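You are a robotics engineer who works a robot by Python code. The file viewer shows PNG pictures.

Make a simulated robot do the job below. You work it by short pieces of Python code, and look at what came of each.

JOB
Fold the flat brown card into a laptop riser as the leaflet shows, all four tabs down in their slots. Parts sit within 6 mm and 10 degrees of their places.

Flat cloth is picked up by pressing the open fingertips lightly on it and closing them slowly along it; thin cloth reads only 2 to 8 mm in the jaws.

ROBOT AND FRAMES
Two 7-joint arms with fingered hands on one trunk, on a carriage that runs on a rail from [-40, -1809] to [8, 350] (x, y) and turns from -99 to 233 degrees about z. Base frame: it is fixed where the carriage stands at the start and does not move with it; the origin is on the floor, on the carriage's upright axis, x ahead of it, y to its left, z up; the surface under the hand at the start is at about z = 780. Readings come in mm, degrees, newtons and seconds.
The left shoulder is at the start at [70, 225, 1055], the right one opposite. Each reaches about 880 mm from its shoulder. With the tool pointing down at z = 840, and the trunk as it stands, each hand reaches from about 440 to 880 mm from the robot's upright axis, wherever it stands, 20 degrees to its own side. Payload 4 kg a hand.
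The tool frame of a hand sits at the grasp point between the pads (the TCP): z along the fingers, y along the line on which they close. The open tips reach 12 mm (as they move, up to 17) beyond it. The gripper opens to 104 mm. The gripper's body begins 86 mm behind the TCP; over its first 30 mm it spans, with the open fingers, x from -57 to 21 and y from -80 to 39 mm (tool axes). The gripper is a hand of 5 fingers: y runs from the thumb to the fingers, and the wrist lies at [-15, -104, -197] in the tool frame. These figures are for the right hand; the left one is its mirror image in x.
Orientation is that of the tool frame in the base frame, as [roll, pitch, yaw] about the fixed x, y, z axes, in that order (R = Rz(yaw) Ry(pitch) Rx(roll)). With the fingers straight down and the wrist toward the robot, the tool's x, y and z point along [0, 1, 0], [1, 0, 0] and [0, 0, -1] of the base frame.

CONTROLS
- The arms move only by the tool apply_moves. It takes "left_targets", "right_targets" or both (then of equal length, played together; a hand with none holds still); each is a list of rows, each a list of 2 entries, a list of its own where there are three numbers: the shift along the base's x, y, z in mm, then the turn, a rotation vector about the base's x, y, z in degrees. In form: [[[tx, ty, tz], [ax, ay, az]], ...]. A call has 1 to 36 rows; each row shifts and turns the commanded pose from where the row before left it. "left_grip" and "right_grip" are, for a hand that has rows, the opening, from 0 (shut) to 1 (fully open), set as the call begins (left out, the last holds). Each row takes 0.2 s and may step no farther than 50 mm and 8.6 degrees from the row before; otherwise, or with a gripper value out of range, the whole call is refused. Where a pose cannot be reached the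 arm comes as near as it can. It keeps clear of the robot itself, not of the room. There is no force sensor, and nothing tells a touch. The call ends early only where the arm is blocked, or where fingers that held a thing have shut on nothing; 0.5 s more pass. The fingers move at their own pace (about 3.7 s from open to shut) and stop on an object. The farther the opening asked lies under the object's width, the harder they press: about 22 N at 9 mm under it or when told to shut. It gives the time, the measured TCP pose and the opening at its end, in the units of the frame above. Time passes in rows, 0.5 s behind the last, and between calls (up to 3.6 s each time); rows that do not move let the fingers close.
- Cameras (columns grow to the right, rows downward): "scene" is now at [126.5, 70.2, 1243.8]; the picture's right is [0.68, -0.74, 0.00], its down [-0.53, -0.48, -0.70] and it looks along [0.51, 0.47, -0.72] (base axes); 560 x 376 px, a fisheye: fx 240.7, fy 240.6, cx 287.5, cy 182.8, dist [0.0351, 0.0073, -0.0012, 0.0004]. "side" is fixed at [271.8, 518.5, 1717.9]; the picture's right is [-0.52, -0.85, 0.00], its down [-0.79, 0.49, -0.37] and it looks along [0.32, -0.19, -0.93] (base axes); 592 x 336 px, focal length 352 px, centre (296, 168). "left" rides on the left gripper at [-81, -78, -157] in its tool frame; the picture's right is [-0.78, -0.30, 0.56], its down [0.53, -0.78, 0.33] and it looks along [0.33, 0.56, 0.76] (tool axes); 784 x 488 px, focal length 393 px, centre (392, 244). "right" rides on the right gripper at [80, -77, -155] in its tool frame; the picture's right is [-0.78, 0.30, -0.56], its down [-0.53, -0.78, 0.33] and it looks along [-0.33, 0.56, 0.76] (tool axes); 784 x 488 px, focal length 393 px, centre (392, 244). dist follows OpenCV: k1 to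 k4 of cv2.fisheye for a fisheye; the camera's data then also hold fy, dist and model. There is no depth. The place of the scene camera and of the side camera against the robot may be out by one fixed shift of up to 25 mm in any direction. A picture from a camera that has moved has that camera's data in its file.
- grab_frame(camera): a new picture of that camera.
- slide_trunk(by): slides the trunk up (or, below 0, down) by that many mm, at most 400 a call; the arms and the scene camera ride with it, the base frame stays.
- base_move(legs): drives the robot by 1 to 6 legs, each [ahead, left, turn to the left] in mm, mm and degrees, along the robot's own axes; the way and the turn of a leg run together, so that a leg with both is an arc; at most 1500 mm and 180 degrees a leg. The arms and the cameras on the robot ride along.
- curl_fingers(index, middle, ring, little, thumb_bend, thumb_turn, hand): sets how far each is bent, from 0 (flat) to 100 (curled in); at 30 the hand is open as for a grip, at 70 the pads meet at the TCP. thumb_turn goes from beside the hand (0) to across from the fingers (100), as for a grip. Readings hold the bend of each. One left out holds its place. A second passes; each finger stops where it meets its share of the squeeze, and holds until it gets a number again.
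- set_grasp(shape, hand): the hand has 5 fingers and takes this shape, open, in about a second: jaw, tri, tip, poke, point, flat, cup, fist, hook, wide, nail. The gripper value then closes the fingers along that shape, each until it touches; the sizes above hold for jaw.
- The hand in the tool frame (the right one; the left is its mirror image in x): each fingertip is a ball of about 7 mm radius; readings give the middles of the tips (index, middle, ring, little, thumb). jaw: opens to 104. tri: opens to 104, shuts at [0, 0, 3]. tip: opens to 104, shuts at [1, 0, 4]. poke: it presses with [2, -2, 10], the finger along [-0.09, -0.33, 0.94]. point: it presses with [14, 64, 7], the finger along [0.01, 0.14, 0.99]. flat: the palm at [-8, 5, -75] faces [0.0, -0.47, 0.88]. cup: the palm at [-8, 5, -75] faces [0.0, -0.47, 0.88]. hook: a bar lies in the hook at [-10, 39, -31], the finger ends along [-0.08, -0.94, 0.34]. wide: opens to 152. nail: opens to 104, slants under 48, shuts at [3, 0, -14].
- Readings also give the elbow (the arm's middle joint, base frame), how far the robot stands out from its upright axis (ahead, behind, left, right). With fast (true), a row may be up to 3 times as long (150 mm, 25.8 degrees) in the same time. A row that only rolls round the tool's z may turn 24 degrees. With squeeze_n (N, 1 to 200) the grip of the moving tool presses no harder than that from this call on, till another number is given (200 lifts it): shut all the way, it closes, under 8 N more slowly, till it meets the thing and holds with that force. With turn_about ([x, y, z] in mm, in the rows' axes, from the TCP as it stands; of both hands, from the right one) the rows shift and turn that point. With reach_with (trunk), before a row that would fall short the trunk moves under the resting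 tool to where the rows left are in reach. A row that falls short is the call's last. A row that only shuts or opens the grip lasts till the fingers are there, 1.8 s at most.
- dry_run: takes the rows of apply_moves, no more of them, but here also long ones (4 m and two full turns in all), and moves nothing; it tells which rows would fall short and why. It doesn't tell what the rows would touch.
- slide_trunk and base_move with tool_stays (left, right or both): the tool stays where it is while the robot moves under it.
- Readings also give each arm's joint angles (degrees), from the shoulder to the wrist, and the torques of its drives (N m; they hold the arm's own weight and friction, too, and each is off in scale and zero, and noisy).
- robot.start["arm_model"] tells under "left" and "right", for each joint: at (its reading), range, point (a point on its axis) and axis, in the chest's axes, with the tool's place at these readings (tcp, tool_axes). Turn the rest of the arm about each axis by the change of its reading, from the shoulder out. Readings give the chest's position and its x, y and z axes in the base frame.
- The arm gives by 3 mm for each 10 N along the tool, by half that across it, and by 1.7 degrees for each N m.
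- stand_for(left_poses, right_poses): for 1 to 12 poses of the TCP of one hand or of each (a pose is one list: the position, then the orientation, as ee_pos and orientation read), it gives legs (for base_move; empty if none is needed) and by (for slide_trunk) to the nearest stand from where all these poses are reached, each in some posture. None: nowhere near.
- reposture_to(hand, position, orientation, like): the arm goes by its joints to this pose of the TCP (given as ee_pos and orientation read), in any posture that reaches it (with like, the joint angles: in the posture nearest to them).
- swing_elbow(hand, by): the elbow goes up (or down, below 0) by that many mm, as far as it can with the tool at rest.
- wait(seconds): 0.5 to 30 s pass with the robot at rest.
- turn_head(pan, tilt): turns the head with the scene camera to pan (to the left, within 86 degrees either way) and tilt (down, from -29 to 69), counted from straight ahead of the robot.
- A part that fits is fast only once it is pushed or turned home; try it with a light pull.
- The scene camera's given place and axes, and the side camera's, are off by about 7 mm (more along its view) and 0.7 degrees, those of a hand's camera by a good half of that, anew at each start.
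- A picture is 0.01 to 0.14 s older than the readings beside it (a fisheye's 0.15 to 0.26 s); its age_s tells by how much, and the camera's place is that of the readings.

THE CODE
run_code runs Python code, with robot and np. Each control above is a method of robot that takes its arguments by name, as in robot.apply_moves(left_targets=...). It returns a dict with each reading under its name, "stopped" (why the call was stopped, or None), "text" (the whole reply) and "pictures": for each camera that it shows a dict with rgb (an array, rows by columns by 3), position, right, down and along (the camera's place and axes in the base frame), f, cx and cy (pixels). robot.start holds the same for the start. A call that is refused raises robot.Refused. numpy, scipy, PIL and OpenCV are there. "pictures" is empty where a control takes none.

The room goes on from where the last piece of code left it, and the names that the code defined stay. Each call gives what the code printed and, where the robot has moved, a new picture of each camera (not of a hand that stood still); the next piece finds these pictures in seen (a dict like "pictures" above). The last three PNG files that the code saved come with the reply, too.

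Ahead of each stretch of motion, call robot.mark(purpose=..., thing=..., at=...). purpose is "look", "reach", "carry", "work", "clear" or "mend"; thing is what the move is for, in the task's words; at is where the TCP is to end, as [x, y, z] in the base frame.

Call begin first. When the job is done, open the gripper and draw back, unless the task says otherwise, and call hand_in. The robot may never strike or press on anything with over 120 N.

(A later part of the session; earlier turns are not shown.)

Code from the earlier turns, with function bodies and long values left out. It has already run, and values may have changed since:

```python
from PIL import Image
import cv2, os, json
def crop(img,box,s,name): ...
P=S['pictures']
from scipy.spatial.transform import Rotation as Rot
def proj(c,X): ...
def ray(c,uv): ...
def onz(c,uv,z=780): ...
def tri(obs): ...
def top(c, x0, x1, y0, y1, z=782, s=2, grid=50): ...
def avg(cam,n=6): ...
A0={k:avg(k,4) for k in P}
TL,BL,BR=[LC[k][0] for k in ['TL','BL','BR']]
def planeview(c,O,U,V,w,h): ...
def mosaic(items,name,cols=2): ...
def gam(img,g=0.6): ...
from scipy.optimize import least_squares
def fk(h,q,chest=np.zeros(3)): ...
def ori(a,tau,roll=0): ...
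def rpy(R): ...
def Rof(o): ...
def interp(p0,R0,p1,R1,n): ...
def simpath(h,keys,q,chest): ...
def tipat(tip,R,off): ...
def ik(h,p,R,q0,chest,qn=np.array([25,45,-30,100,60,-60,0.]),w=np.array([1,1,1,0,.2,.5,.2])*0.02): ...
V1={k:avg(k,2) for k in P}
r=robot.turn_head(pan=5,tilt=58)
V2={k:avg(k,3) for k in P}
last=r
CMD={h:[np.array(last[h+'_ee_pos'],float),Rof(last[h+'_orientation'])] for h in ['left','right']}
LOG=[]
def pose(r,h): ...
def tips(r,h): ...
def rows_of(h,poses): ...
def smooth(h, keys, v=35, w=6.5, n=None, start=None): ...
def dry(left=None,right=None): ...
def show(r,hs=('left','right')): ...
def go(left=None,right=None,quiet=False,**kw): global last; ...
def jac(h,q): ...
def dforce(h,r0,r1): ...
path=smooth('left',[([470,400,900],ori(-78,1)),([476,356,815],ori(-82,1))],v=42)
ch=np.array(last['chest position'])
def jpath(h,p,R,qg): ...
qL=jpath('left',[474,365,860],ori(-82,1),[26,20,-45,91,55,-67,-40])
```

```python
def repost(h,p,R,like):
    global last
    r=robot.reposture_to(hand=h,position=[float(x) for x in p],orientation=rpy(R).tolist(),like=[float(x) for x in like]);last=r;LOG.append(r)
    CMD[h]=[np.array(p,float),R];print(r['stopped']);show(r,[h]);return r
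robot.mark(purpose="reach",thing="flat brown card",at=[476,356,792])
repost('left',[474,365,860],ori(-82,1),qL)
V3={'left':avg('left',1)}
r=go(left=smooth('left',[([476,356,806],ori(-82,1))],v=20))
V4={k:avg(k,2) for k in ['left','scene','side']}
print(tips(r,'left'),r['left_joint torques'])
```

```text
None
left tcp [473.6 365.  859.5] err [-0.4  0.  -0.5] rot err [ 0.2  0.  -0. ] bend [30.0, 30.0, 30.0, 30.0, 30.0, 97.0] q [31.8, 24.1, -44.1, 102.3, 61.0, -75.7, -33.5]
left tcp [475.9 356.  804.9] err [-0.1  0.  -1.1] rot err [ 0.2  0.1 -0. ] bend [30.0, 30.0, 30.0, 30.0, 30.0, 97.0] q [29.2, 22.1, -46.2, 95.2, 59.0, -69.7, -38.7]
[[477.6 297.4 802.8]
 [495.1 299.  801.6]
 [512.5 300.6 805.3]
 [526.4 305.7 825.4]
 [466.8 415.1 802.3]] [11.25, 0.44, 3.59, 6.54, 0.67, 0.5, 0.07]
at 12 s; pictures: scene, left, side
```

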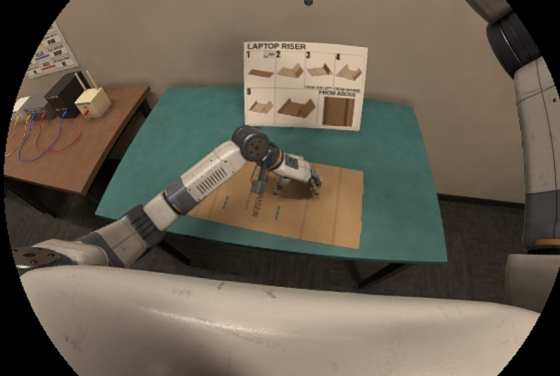

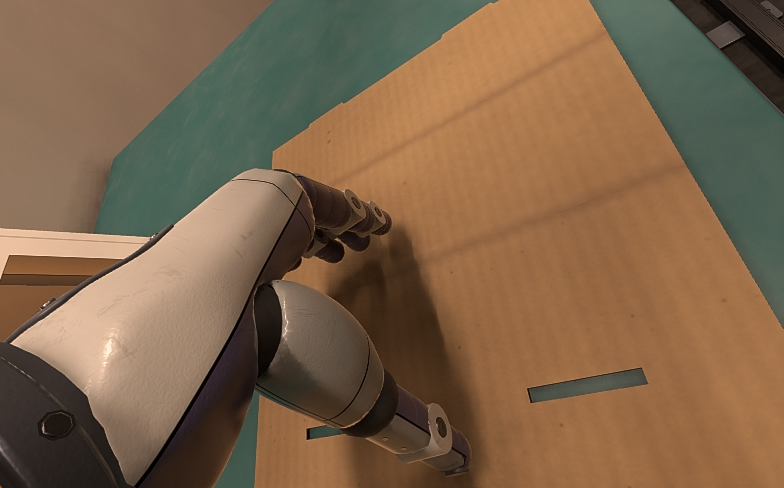

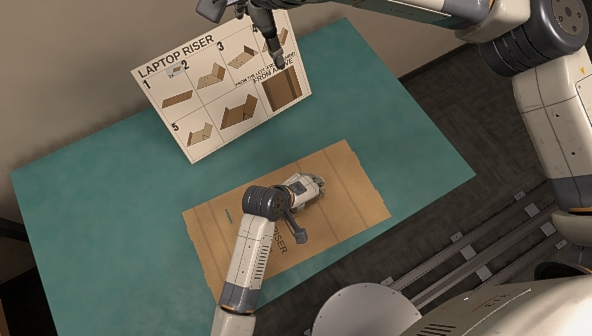

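```python
from scipy.ndimage import map_coordinates, gaussian_filter1d
CAL={k:np.zeros(6) for k in P}
def cal(c,name,d=None):
    d=CAL[name] if d is None else d
    M=np.stack([c['right'],c['down'],c['along']],1);M2=M@Rot.from_rotvec(np.radians(d[3:])).as_matrix()
    o=dict(c);o['position']=c['position']+M@d[:3];o['right'],o['down'],o['along']=M2.T;return o
G=dict(x=472.,y=315.,yaw=-5.1,z=782.,W=260.,B=272.,w1=88.,f1=73.,w2=41.,f2=34.,s1=80.,s2=237.,sw=5.5,tx=305.,ta=-1.3)
def cw(g,u,v,h=0):
    a=np.radians(g['yaw']);u,v,h=np.broadcast_arrays(*[np.asarray(t,float) for t in (u,v,h)])
    return np.stack([g['x']+v*np.cos(a)-u*np.sin(a),g['y']+v*np.sin(a)+u*np.cos(a),g['z']+h],-1)
def wc(g,X):
    a=np.radians(g['yaw']);d=np.asarray(X,float)-[g['x'],g['y'],g['z']]
    return np.stack([-d[...,0]*np.sin(a)+d[...,1]*np.cos(a),d[...,0]*np.cos(a)+d[...,1]*np.sin(a),d[...,2]],-1)
def flat_edges(g):
    H=g['W']/2;u0=-g['w1']-g['f1'];u1=g['B']+g['w2']+g['f2'];E=[]
    for v in(-H,H): E.append(('e',cw(g,u0+4,v),cw(g,u1-4,v),50))
    for u in(u0,u1):
        for a,b in[(-126,-90),(-40,40),(90,126)]: E.append(('e',cw(g,u,a),cw(g,u,b),8))
    for u in(-g['w1'],0,g['B'],g['B']+g['w2']): E.append(('c',cw(g,u,-120),cw(g,u,120),20))
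    for u in(g['s1'],g['s2']):
        for a,b in[(-80,-50),(50,80)]: E.append(('s',cw(g,u,a),cw(g,u,b),6))
    t=np.tan(np.radians(-g['ta']));E.append(('t',np.array([g['tx']-t*450,-50,g['z']-2.5]),np.array([g['tx']+t*550,950,g['z']-2.5]),50))
    K=[];X=[];D=[]
    for k,a,b,n in E:
        for s in np.linspace(0,1,n): K.append(k);X.append(a+(b-a)*s);D.append((b-a)/np.linalg.norm(b-a))
    return K,np.array(X),np.array(D)
def measure(c,K,X,D,rng):
    im=c['rgb'].astype(float);Hh,Ww=im.shape[:2];uv=proj(c,X);t=proj(c,X+D)-uv;t/=np.linalg.norm(t,axis=1)[:,None];n=np.stack([-t[:,1],t[:,0]],1);out=[]
    for i,k in enumerate(K):
        if not np.isfinite(uv[i]).all(): continue
        ppm=c['f']/np.linalg.norm(X[i]-c['position']);R_=max(3.5,rng*ppm);s=np.arange(-R_,R_+.01,.25);pts=uv[i]+s[:,None]*n[i]
        if pts.min()<2 or pts[:,0].max()>Ww-2 or pts[:,1].max()>Hh-2: continue
        pr=np.stack([map_coordinates(im[...,j],[pts[:,1]-.5,pts[:,0]-.5],order=1) for j in range(3)],1)
        br=(pr[:,0]>1.15*pr[:,1])&(pr[:,1]>1.33*pr[:,2])&(pr[:,0]>70);gr=(pr[:,1]>1.12*pr[:,0])
        if k=='e':
            if not((br[0] and gr[-1])or(br[-1] and gr[0])): continue
            j=np.argmax(np.abs(gaussian_filter1d(pr[:,0],3,order=1)))
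        elif k=='c':
            if not br.all(): continue
            j=np.argmax(gaussian_filter1d(pr[:,0],max(3,2*ppm*4),order=2,mode='nearest'))
        elif k=='s':
            if not(br[0] and br[-1]) or pr[:,0].min()>.8*pr[0,0]: continue
            j=np.argmin(gaussian_filter1d(pr[:,0],max(3,2.5*ppm*4),mode='nearest'))
        elif k=='t':
            if gr[0]==gr[-1] or min(pr[0,1],pr[-1,1])>60 or br.any(): continue
            j=np.argmax(np.abs(gaussian_filter1d(pr[:,1],3,order=1)))
        if 1<j<len(s)-2: out.append((i,pts[j],n[i]))
    return np.array([o[0] for o in out],int),np.array([o[1] for o in out]).reshape(-1,2),np.array([o[2] for o in out]).reshape(-1,2)
views=[(k,V[k]) for V in (A0,V1,V2,V3,V4) for k in V if not(k=='side' and V is not V2)]
keys=list(G);names=list(CAL)
sig={'left':[3,3,4,.4,.4,.4],'right':[3,3,4,.4,.4,.4],'scene':[12,12,14,.7,.7,.7],'side':[12,12,14,.7,.7,.7]}
jit=np.zeros((len(views),3))
for rng in (22,12,8):
    K,X,D=flat_edges(G);Ms=[measure(cal(c,k),K,X,D,rng) for k,c in views]
    def res(x):
        g=dict(zip(keys,x));_,X,_=flat_edges(g);cs=x[len(keys):len(keys)+24].reshape(4,6);jj=x[len(keys)+24:].reshape(-1,3);o=[]
        for (k,c),(I,pt,n),j in zip(views,Ms,jj):
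            if len(I): o.append(((proj(cal(c,k,cs[names.index(k)]),X[I]+j)-pt)*n).sum(1))
        o=np.concatenate(o);o=np.sign(o)*np.sqrt(np.log1p((o/.5)**2))*.7
        return np.concatenate([o]+[cs[i]/sig[k] for i,k in enumerate(names)]+[jj.ravel()/.5])
    s=least_squares(res,np.r_[[G[k] for k in keys],np.concatenate([CAL[k] for k in names]),jit.ravel()],max_nfev=60)
    G=dict(zip(keys,s.x));jit=s.x[len(keys)+24:].reshape(-1,3)
    for i,k in enumerate(names): CAL[k]=s.x[len(keys)+6*i:len(keys)+6*i+6]
    print(rng,[len(m[0]) for m in Ms],np.median(np.abs(s.fun)))
print({k:round(float(v),2) for k,v in G.items()})
for k in CAL: print(k,np.round(CAL[k],2).tolist())
G0=dict(G)
def overlay(c,name,segs=(),pts=(),s=2,box=None,g=0.8):
    cc=cal(c,name);im=gam(c['rgb'],g);x0=y0=0
    if box: x0,y0,x1,y1=box;im=im[y0:y1,x0:x1]
    im=cv2.resize(im,None,fx=s,fy=s,interpolation=cv2.INTER_CUBIC)
    for a,b in segs:
        L=max(2,int(np.linalg.norm(np.array(b)-a)/4))
        for p in proj(cc,np.linspace(a,b,L)):
            if np.isfinite(p).all() and abs(p).max()<5000: cv2.circle(im,(int((p[0]-x0)*s),int((p[1]-y0)*s)),1,(0,255,255),-1)
    for X in pts:
        p=proj(cc,X)
        if np.isfinite(p).all() and abs(p).max()<5000: cv2.circle(im,(int((p[0]-x0)*s),int((p[1]-y0)*s)),int(7*s*c['f']/np.linalg.norm(X-cc['position'])),(255,255,0),1)
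    return im
Image.fromarray(overlay(V4['left'],'left',pts=tips(last,'left'),s=4,box=(280,170,680,488))).save('a.png')
Image.fromarray(top(cal(V4['left'],'left'),290,620,120,440,z=G['z'],s=3.5)).save('b.png')
print(wc(G,tips(last,'left')))
```

```text
22 [272, 14, 180, 269, 47, 90, 286, 68, 107, 277, 95, 67, 170] 0.20586820379489745
12 [296, 15, 194, 288, 53, 94, 297, 78, 107, 289, 96, 72, 177] 0.18804553595115703
8 [262, 15, 193, 253, 55, 95, 291, 78, 108, 289, 97, 77, 175] 0.20808844457482098
{'x': 473.11, 'y': 321.9, 'yaw': -5.39, 'z': 783.56, 'W': 259.87, 'B': 269.16, 'w1': 87.72, 'f1': 73.93, 'w2': 41.46, 'f2': 33.73, 's1': 76.04, 's2': 233.28, 'sw': -3824986059999.93, 'tx': 309.81, 'ta': -1.15}
scene [-2.6, 13.69, -4.76, 0.44, -0.3, -0.98]
right [2.58, -2.18, -9.19, 0.03, -0.42, 0.16]
left [-2.3, 0.59, 2.1, 0.21, -0.27, 0.46]
side [4.33, 1.69, 1.77, -0.11, 0.05, -0.17]
[[-23.9   6.7  19.3]
 [-20.8  24.1  18.1]
 [-17.5  41.2  21.7]
 [-11.1  54.6  41.9]
 [ 92.2 -15.   18.7]]
at 12 s; pictures: a.png, b.png
```

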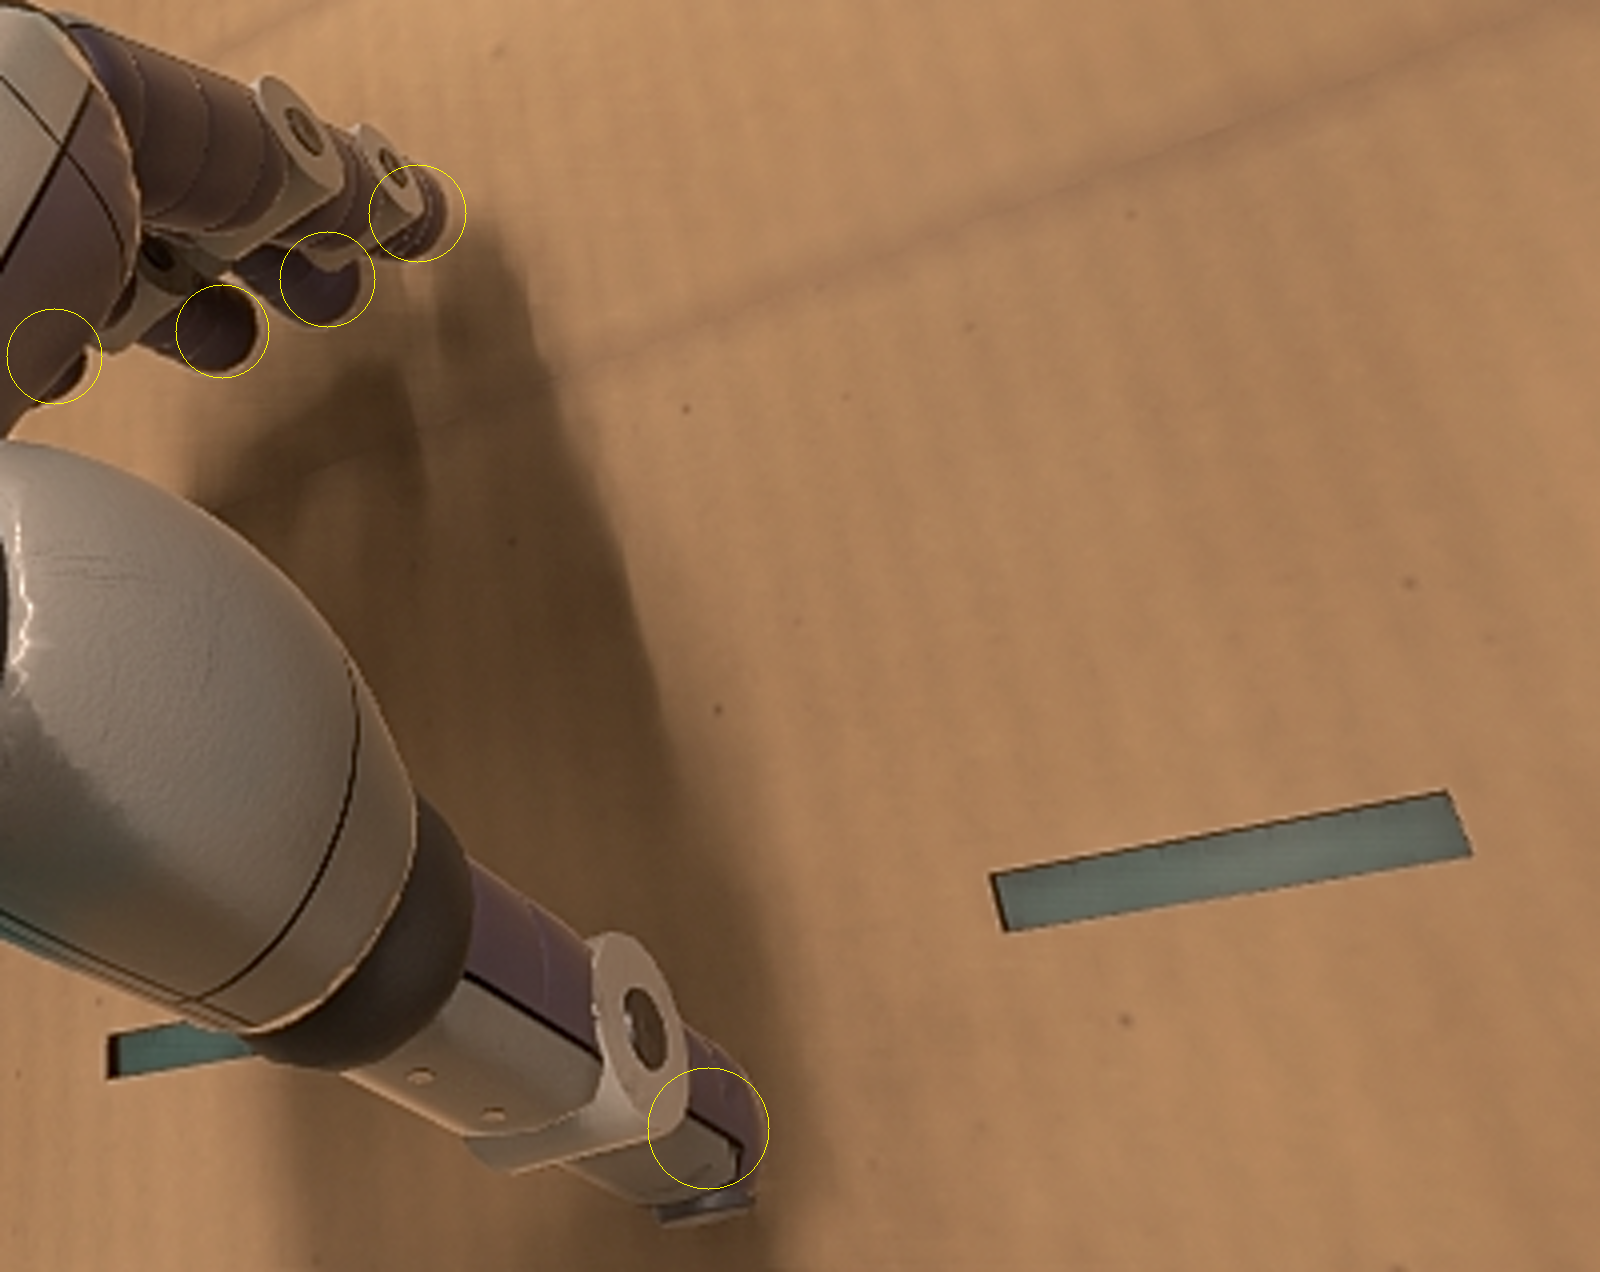

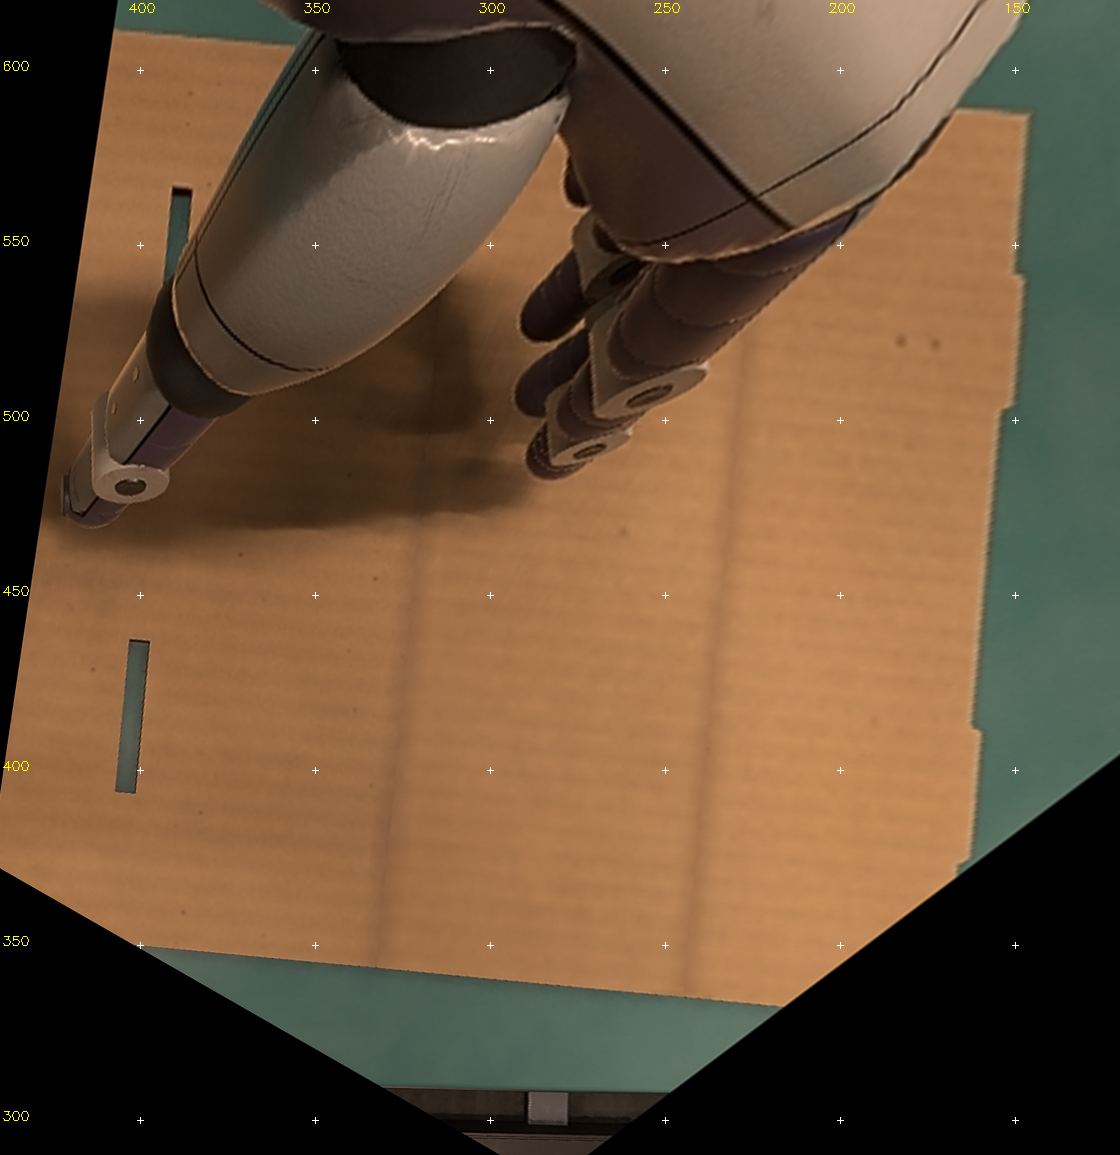

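```python
G['sw']=G0['sw']=6.
r0=last
def lin(h,d,n,rv=(0,0,0)):
    p,R=CMD[h];return interp(p,R,p+np.array(d,float),Rot.from_rotvec(rv,degrees=True).as_matrix()@R,n)
r=go(left=lin('left',[0,4,-11],3));print(dforce('left',r0,r),tips(r,'left')[:,2]);rfree=r
for i in range(3):
    r=go(left=lin('left',[0,0,-2],1));F=dforce('left',rfree,r);print(F,tips(r,'left')[:,2])
    if F[2]>5: break
```

```text
left tcp [475.7 360.  794.3] err [-0.3  0.  -0.7] rot err [ 0.2  0.1 -0. ] bend [30.0, 30.0, 30.0, 30.0, 30.0, 97.0] q [28.3, 22.4, -46.3, 94.2, 59.1, -68.4, -40.2]
[ 0.7 -1.3 -0.2] [792.2 791.  794.7 814.8 791.7]
left tcp [475.8 359.9 794. ] err [-0.2 -0.1  1. ] rot err [ 0.1  0.  -0. ] bend [30.0, 30.0, 30.0, 30.0, 30.0, 97.0] q [28.2, 22.4, -46.3, 94.2, 59.1, -68.3, -40.2]
[-1.2  1.3  2.9] [792.  790.8 794.5 814.7 791.3]
left tcp [475.8 360.5 793.1] err [-0.2  0.5  2.1] rot err [-0.2 -0.1  0.1] bend [30.0, 30.0, 30.0, 30.0, 30.0, 97.0] q [28.0, 22.5, -46.2, 94.2, 59.2, -67.8, -40.5]
[0.4 0.7 4.2] [791.4 790.3 794.  814.2 790. ]
left tcp [476.3 360.3 792.8] err [0.3 0.3 3.8] rot err [-0.4 -0.3  0.2] bend [30.0, 30.0, 30.0, 30.0, 30.0, 97.0] q [28.0, 22.5, -46.2, 94.0, 59.3, -67.6, -40.7]
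[-2.1  2.9  8.7] [791.3 790.2 794.  814.1 789.1]
at 14 s; pictures: scene, left, side
```

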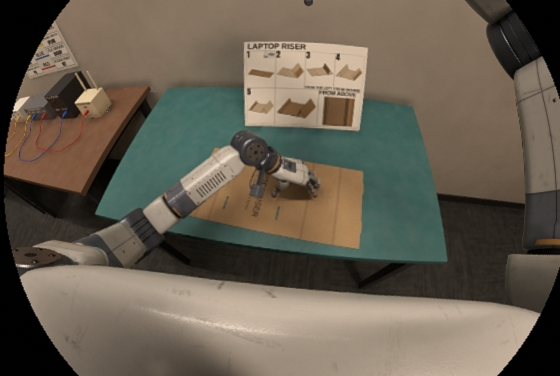

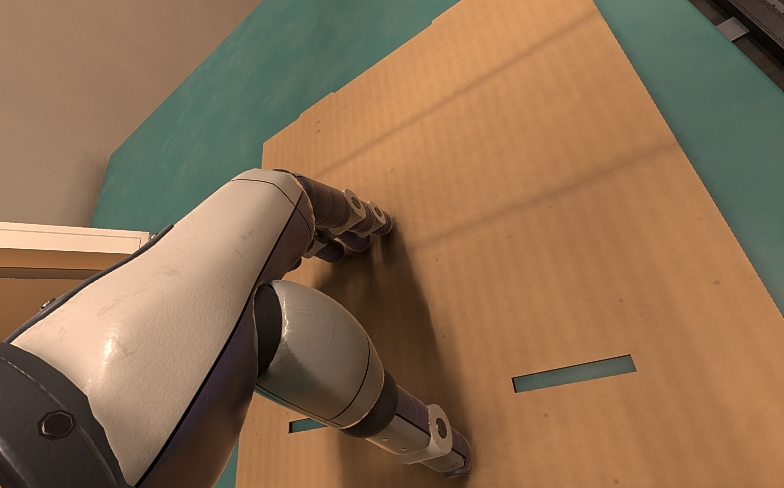

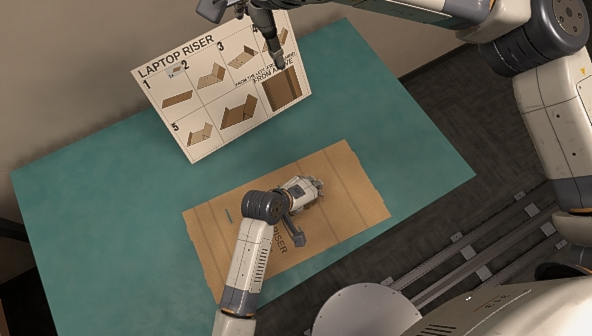

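```python
robot.mark(purpose="work",thing="flat brown card: slide it a little over the table edge",at=[410,360,792])
r=go(left=smooth('left',[([410,360,789.5],ori(-77.5,1))],v=9));print(dforce('left',rfree,r),tips(r,'left'))
V5={k:avg(k,1) for k in ['left','scene','side']}
def fitpose(V,g,rngs=(25,12,7),mask=None):
    g=dict(g)
    for rng in rngs:
        K,X,D=flat_edges(g)
        ok=np.array([k!='t' for k in K]) & (np.ones(len(K),bool) if mask is None else mask(wc(g,X)))
        idx=np.where(ok)[0]
        Ms={k:measure(cal(c,k),[K[i] for i in idx],X[idx],D[idx],rng) for k,c in V.items()}
        def res(x):
            _,X,_=flat_edges({**g,'x':x[0],'y':x[1],'yaw':x[2]})
            return np.concatenate([((proj(cal(V[k],k),X[idx][I])-pt)*n).sum(1) for k,(I,pt,n) in Ms.items() if len(I)])
        s=least_squares(res,[g['x'],g['y'],g['yaw']],loss='cauchy',f_scale=.7);g.update(x=s.x[0],y=s.x[1],yaw=s.x[2])
    print('pose',np.round(s.x,2).tolist(),{k:len(m[0]) for k,m in Ms.items()},np.median(abs(s.fun)));return g
G=fitpose(V5,{**G,'x':412,'yaw':-2})
```

```text
left tcp [411.8 359.2 792.3] err [ 1.8 -0.8  2.8] rot err [-0.3 -0.4 -0. ] bend [30.0, 29.0, 30.0, 30.0, 38.0, 98.0] q [19.1, 26.7, -46.9, 108.2, 50.2, -66.0, -29.2]
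[ 3.5 -0.4  6.9] [[418.1 300.9 790.8]
 [435.7 303.4 789.3]
 [452.6 306.9 793.5]
 [465.9 313.2 813.7]
 [398.5 415.2 789.7]]
pose [417.96, 320.07, -1.39] {'left': 50, 'scene': 114, 'side': 159} 0.24324481492470362
at 19 s; pictures: scene, left, side
```

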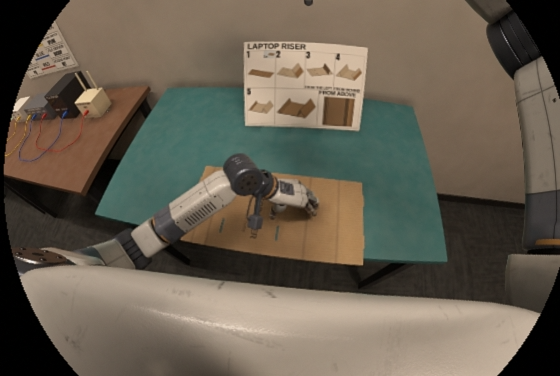

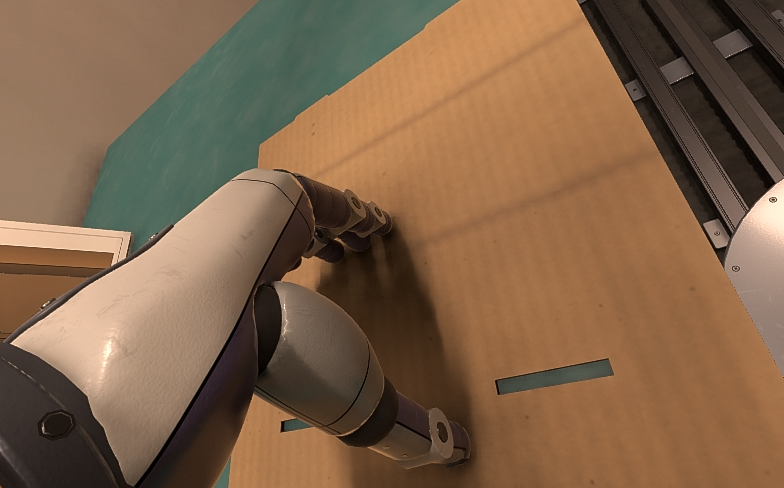

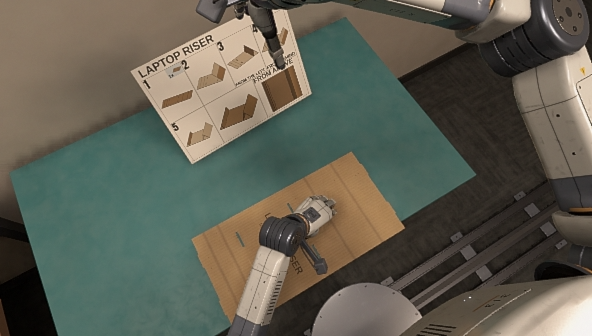

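```python
robot.mark(purpose="work",thing="flat brown card: slide it a little over the table edge",at=[402,360,792])
r=go(left=lin('left',[-8,0,0],3));print(tips(r,'left'))
V5={k:avg(k,1) for k in ['left','scene','side']}
G=fitpose(V5,{**G,'x':411})
ch=np.array(last['chest position'])
qn=np.array([-25,50,-5,125,105,-60,-75.])
qR,e=ik('right',np.array([265,40,860.]),ori(75,20),qn,ch,qn=qn,w=np.ones(7)*.05);print(qR,e)
q0=np.array(last['right_joint angles'])
for t in np.linspace(0,1,13):
    pp,RR,pts=fk('right',q0+(qR-q0)*t,ch);print('  ',pp,'wrist',pts[5],'elbow',pts[3])
```

```text
left tcp [402.7 359.4 792. ] err [ 0.7 -0.6  2.5] rot err [-0.4 -0.6  0.1] bend [30.0, 31.0, 30.0, 30.0, 38.0, 98.0] q [18.1, 27.2, -47.1, 109.7, 49.3, -65.9, -28.4]
[[409.1 301.1 790.6]
 [427.6 305.1 789.7]
 [443.6 307.2 793.4]
 [456.8 313.5 813.7]
 [392.4 414.8 790. ]]
pose [413.28, 320.53, -1.42] {'left': 50, 'scene': 114, 'side': 161} 0.24821968840048855
[-46.3  45.1  27.5 119.6 108.  -70.5 -85.5] 0.03932815282188166
   [ 631.5  354.5 1282.3] wrist [ 527.2  339.8 1479.7] elbow [ 392.3   76.5 1356.1]
   [ 578.8  433.4 1232.7] wrist [ 553.3  311.2 1418.5] elbow [ 408.5   58.5 1284.3]
   [ 533.7  471.3 1252.7] wrist [ 571.2  275.7 1354.7] elbow [ 407.5   40.3 1211.3]
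   [ 532.5  452.7 1303.8] wrist [ 579.4  234.4 1288.5] elbow [ 389.8   21.9 1141.2]
   [ 577.3  381.2 1335.3] wrist [ 575.8  188.6 1221.3] elbow [ 356.6    3.6 1078. ]
   [ 641.7  276.6 1312.5] wrist [ 558.8  139.9 1155.9] elbow [ 310.2  -14.7 1025.3]
   [ 690.   166.1 1231.1] wrist [ 528.4   90.2 1096.3] elbow [253.7 -32.8 985.8]
   [ 697.2   73.6 1112.8] wrist [ 485.9   41.6 1046.6] elbow [190.8 -50.5 961.6]
   [657.   13.2 990.2] wrist [ 434.8   -4.  1010.2] elbow [125.7 -67.7 953.5]
   [578.4 -12.2 892. ] wrist [379.4 -44.8 989.1] elbow [ 62.5 -84.4 961.1]
   [477.4  -8.7 835.6] wrist [325.  -79.1 983.5] elbow [   5.1 -100.3  983.2]
   [369.2  12.9 826.1] wrist [ 276.2 -105.7  991.5] elbow [ -43.2 -115.4 1017.4]
   [265.  40. 860.] wrist [ 236.6 -123.9 1009.6] elbow [ -79.9 -129.6 1060.7]
at 22 s; pictures: scene, left, side
```

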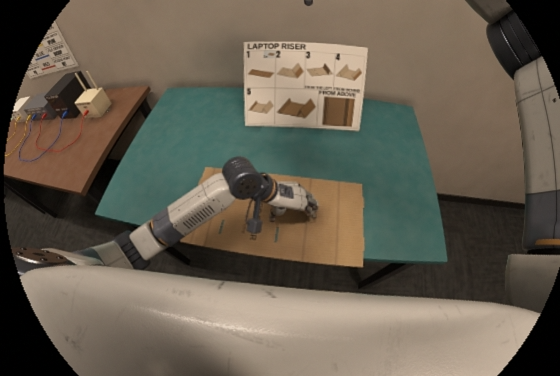

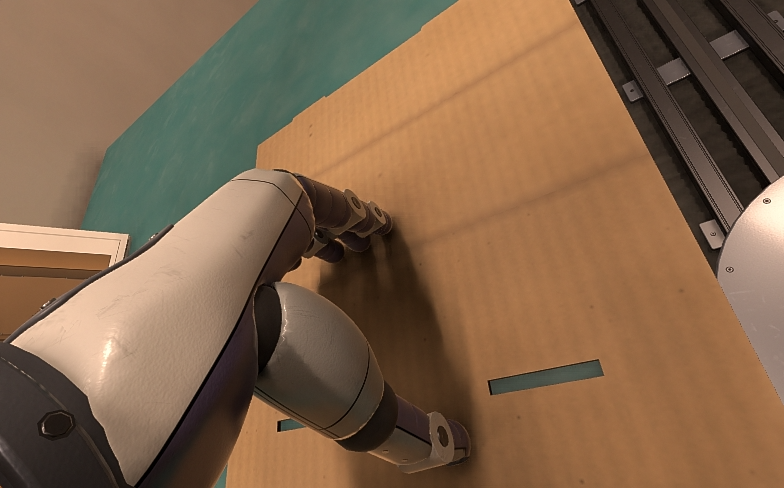

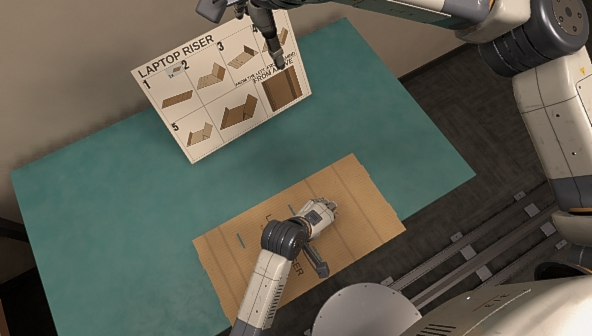

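```python
qn=np.array([-5,50,-15,130,80,-70,-40.])
pR=np.array([300,30,905.]);RR_=ori(62,10)
qR,e=ik('right',pR,RR_,qn,ch,qn=qn,w=np.array([1,1,1,0,.2,.2,.2])*.05);print(qR,e)
p0=fk('right',q0,ch)[0];dv=(pR-p0)/np.linalg.norm(pR-p0)
L=np.array([fk('right',q0+(qR-q0)*t,ch)[0] for t in np.linspace(0,1,25)])
print('dev',np.linalg.norm(np.cross(L-p0,dv),axis=1).max(),'min z',L[:,2].min(),'max x',L[:,0].max())
robot.mark(purpose="reach",thing="right end of the card (tall wall and flap)",at=[270,85,755])
try:
    r=repost('right',pR,RR_,qR)
except robot.Refused as e: print('refused',e)
```

```text
[-33.8  34.9  34.7 130.   88.2 -82.4 -57.8] 0.050187608539267986
dev 266.9627801560427 min z 898.5866970936196 max x 693.0833857401266
None
right tcp [299.   29.7 905.7] err [-1.  -0.3  0.7] rot err [-0.   0.   0.2] bend [30.0, 30.0, 30.0, 30.0, 30.0, 97.0] q [-34.4, 35.3, 34.8, 130.2, 88.4, -81.8, -57.9]
at 29 s; pictures: scene, right, side
```

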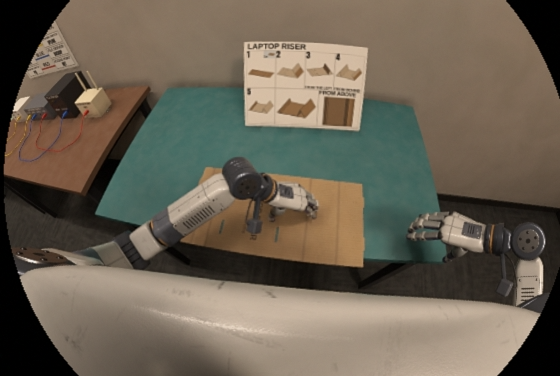

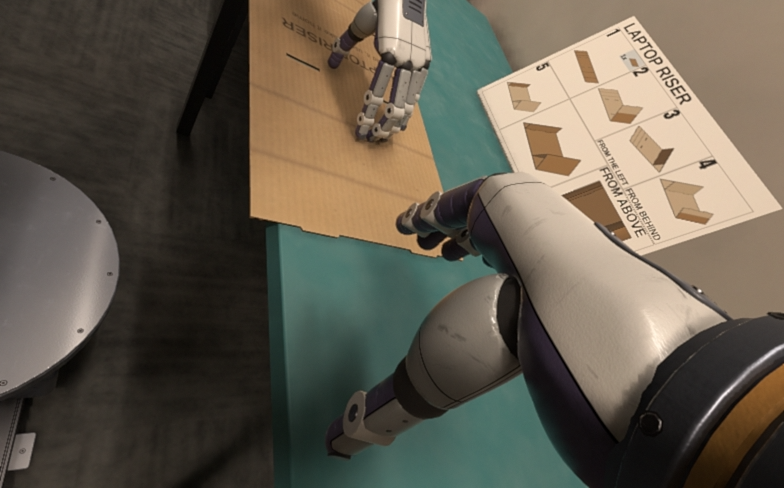

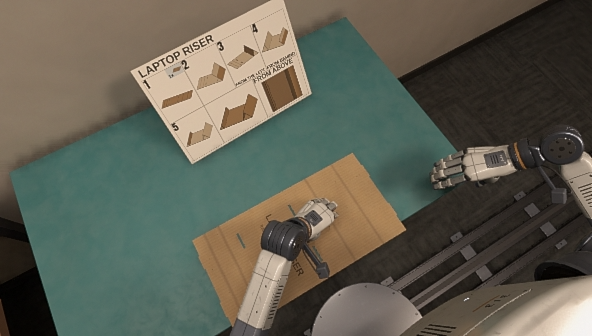

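```python
V6={k:avg(k,1) for k in P}
def curl(h,**kw):
    global last
    r=robot.curl_fingers(hand=h,**kw);last=r;LOG.append(r);print(r[h+'_bend'],r[h+'_fingertips'],r['stopped']);return r
r=curl('right',index=16,middle=0,ring=0,little=0,thumb_bend=10,thumb_turn=0)
```

```text
[22.0, 6.0, 0.0, 17.0, 10.0, 72.0] [[8.3, 68.0, -1.5], [-11.5, 98.2, -13.1], [-33.4, 96.8, -24.6], [-49.0, 65.6, -25.3], [41.4, -76.2, -12.4]] None
at 34 s; pictures: scene, right, side
```

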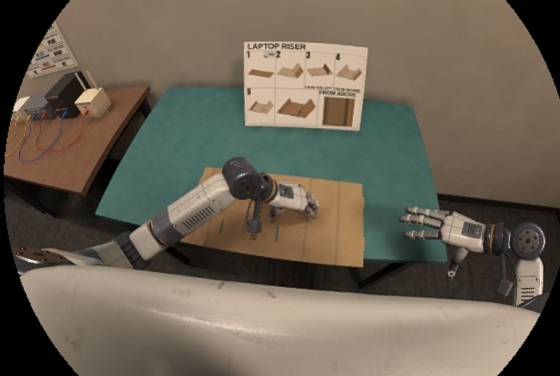

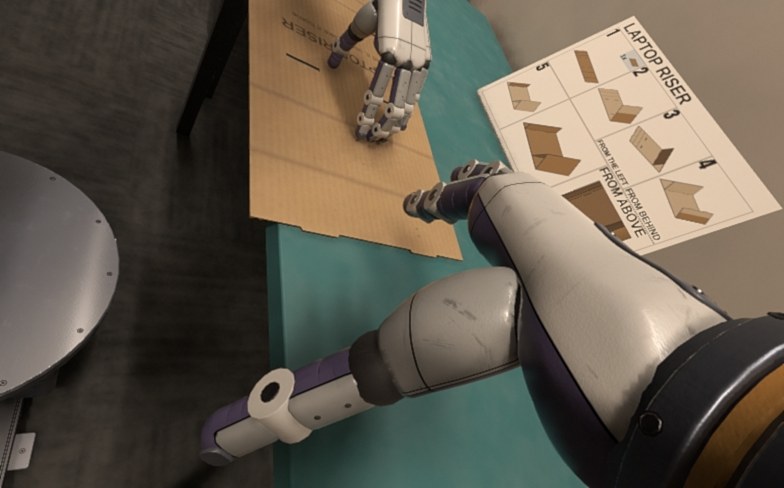

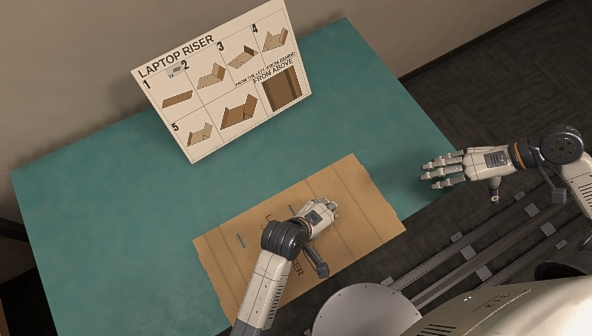

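```python
r=robot.grab_frame(camera='right');print(r['text'])
V7={k:avg(k,2) for k in P}
mosaic([(gam(V7['right']['rgb']),(385,140,535,260),5),(gam(V7['scene']['rgb']),(390,190,490,290),6),(gam(V7['side']['rgb']),(410,130,520,215),6.5),(gam(V7['right']['rgb']),(310,0,460,150),4)],'a.png')
Image.fromarray(V7['left']['rgb']).save('b.png')
```

```text
taken
at 40 s; pictures: a.png, b.png
```

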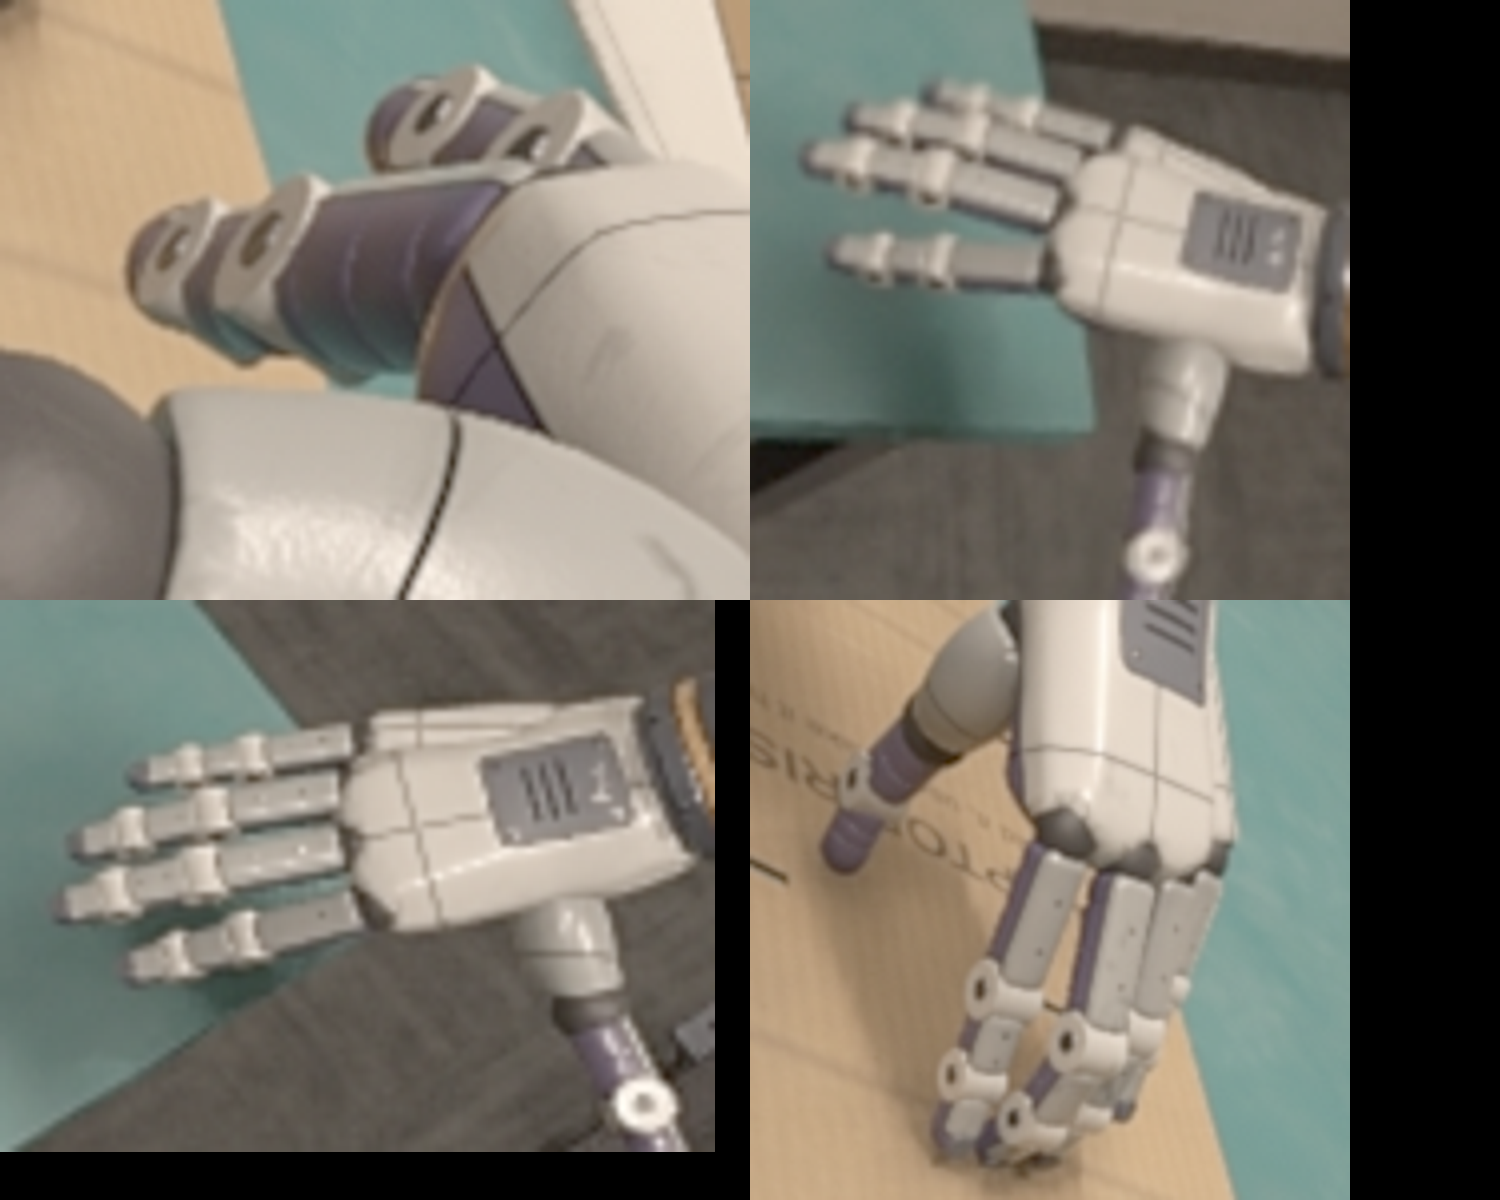

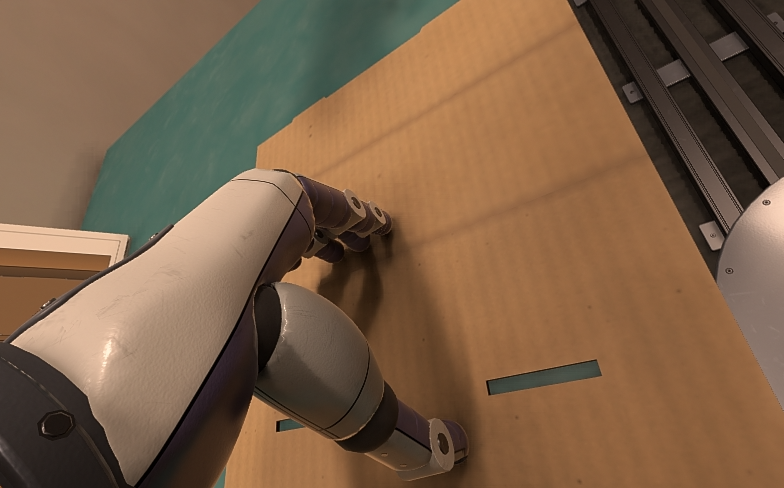

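```python
r=robot.wait(seconds=0.5);last=r;print(r['text'])
Image.fromarray(overlay(V7['right'],'right',pts=list(tips(r,'right'))+list(tips(r,'left')),segs=[(cw(G,-161.6,-130),cw(G,-161.6,130)),(cw(G,-161.6,-130),cw(G,200,-130)),([301,-50,781],[305,160,781])],s=2)).save('a.png')
```

```text
clock: 42.5
left_ee_pos: [402.7, 358.8, 791.8]
left_orientation: [178.8, -0.4, 12.6]
left_finger_gap: 93.5
left_shape: jaw
left_bend: [30.0, 30.0, 30.0, 30.0, 38.0, 97.0]
left_fingertips: [[-6.5, 58.2, 2.9], [11.2, 58.8, 4.4], [28.5, 59.9, 0.4], [43.0, 57.1, -19.8], [-0.8, -54.9, 0.8]]
left_joint angles: [18.2, 27.2, -47.2, 109.7, 49.2, -66.2, -28.2]
left_joint torques: [6.34, 2.3, 0.71, 4.03, 0.53, -0.25, 0.04]
left_elbow: [184.9, 709.9, 943.6]
right_ee_pos: [299.3, 29.5, 905.5]
right_orientation: [170.0, 0.0, 152.2]
right_finger_gap: 161.0
right_shape: fingers
right_bend: [16.0, 0.0, 0.0, 0.0, 4.0, 3.0]
right_fingertips: [[7.8, 76.9, -5.6], [-11.0, 105.4, -20.5], [-33.4, 96.8, -24.6], [-53.9, 78.4, -39.1], [108.3, -43.8, -88.3]]
right_joint angles: [-34.3, 35.3, 34.7, 130.1, 88.4, -81.8, -57.9]
right_joint torques: [-0.24, 7.12, 4.76, 5.12, 0.7, 0.42, -0.01]
right_elbow: [-60.7, -89.8, 1001.2]
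trunk travel left (down, up): [-730.0, 210.0]
robot x, y, heading: [5.8, 343.6, 0.2]
stands out: [460.0, 228.0, 444.0, 2374.0]
chest position: [6.5, 342.5, 1235.0]
chest axes: [[1.0, 0.001, 0.0005], [-0.001, 1.0, -0.0001], [-0.0005, 0.0001, 1.0]]
head pan, tilt: [5.0, 58.0]
at 43 s; pictures: scene, right, side, a.png
```

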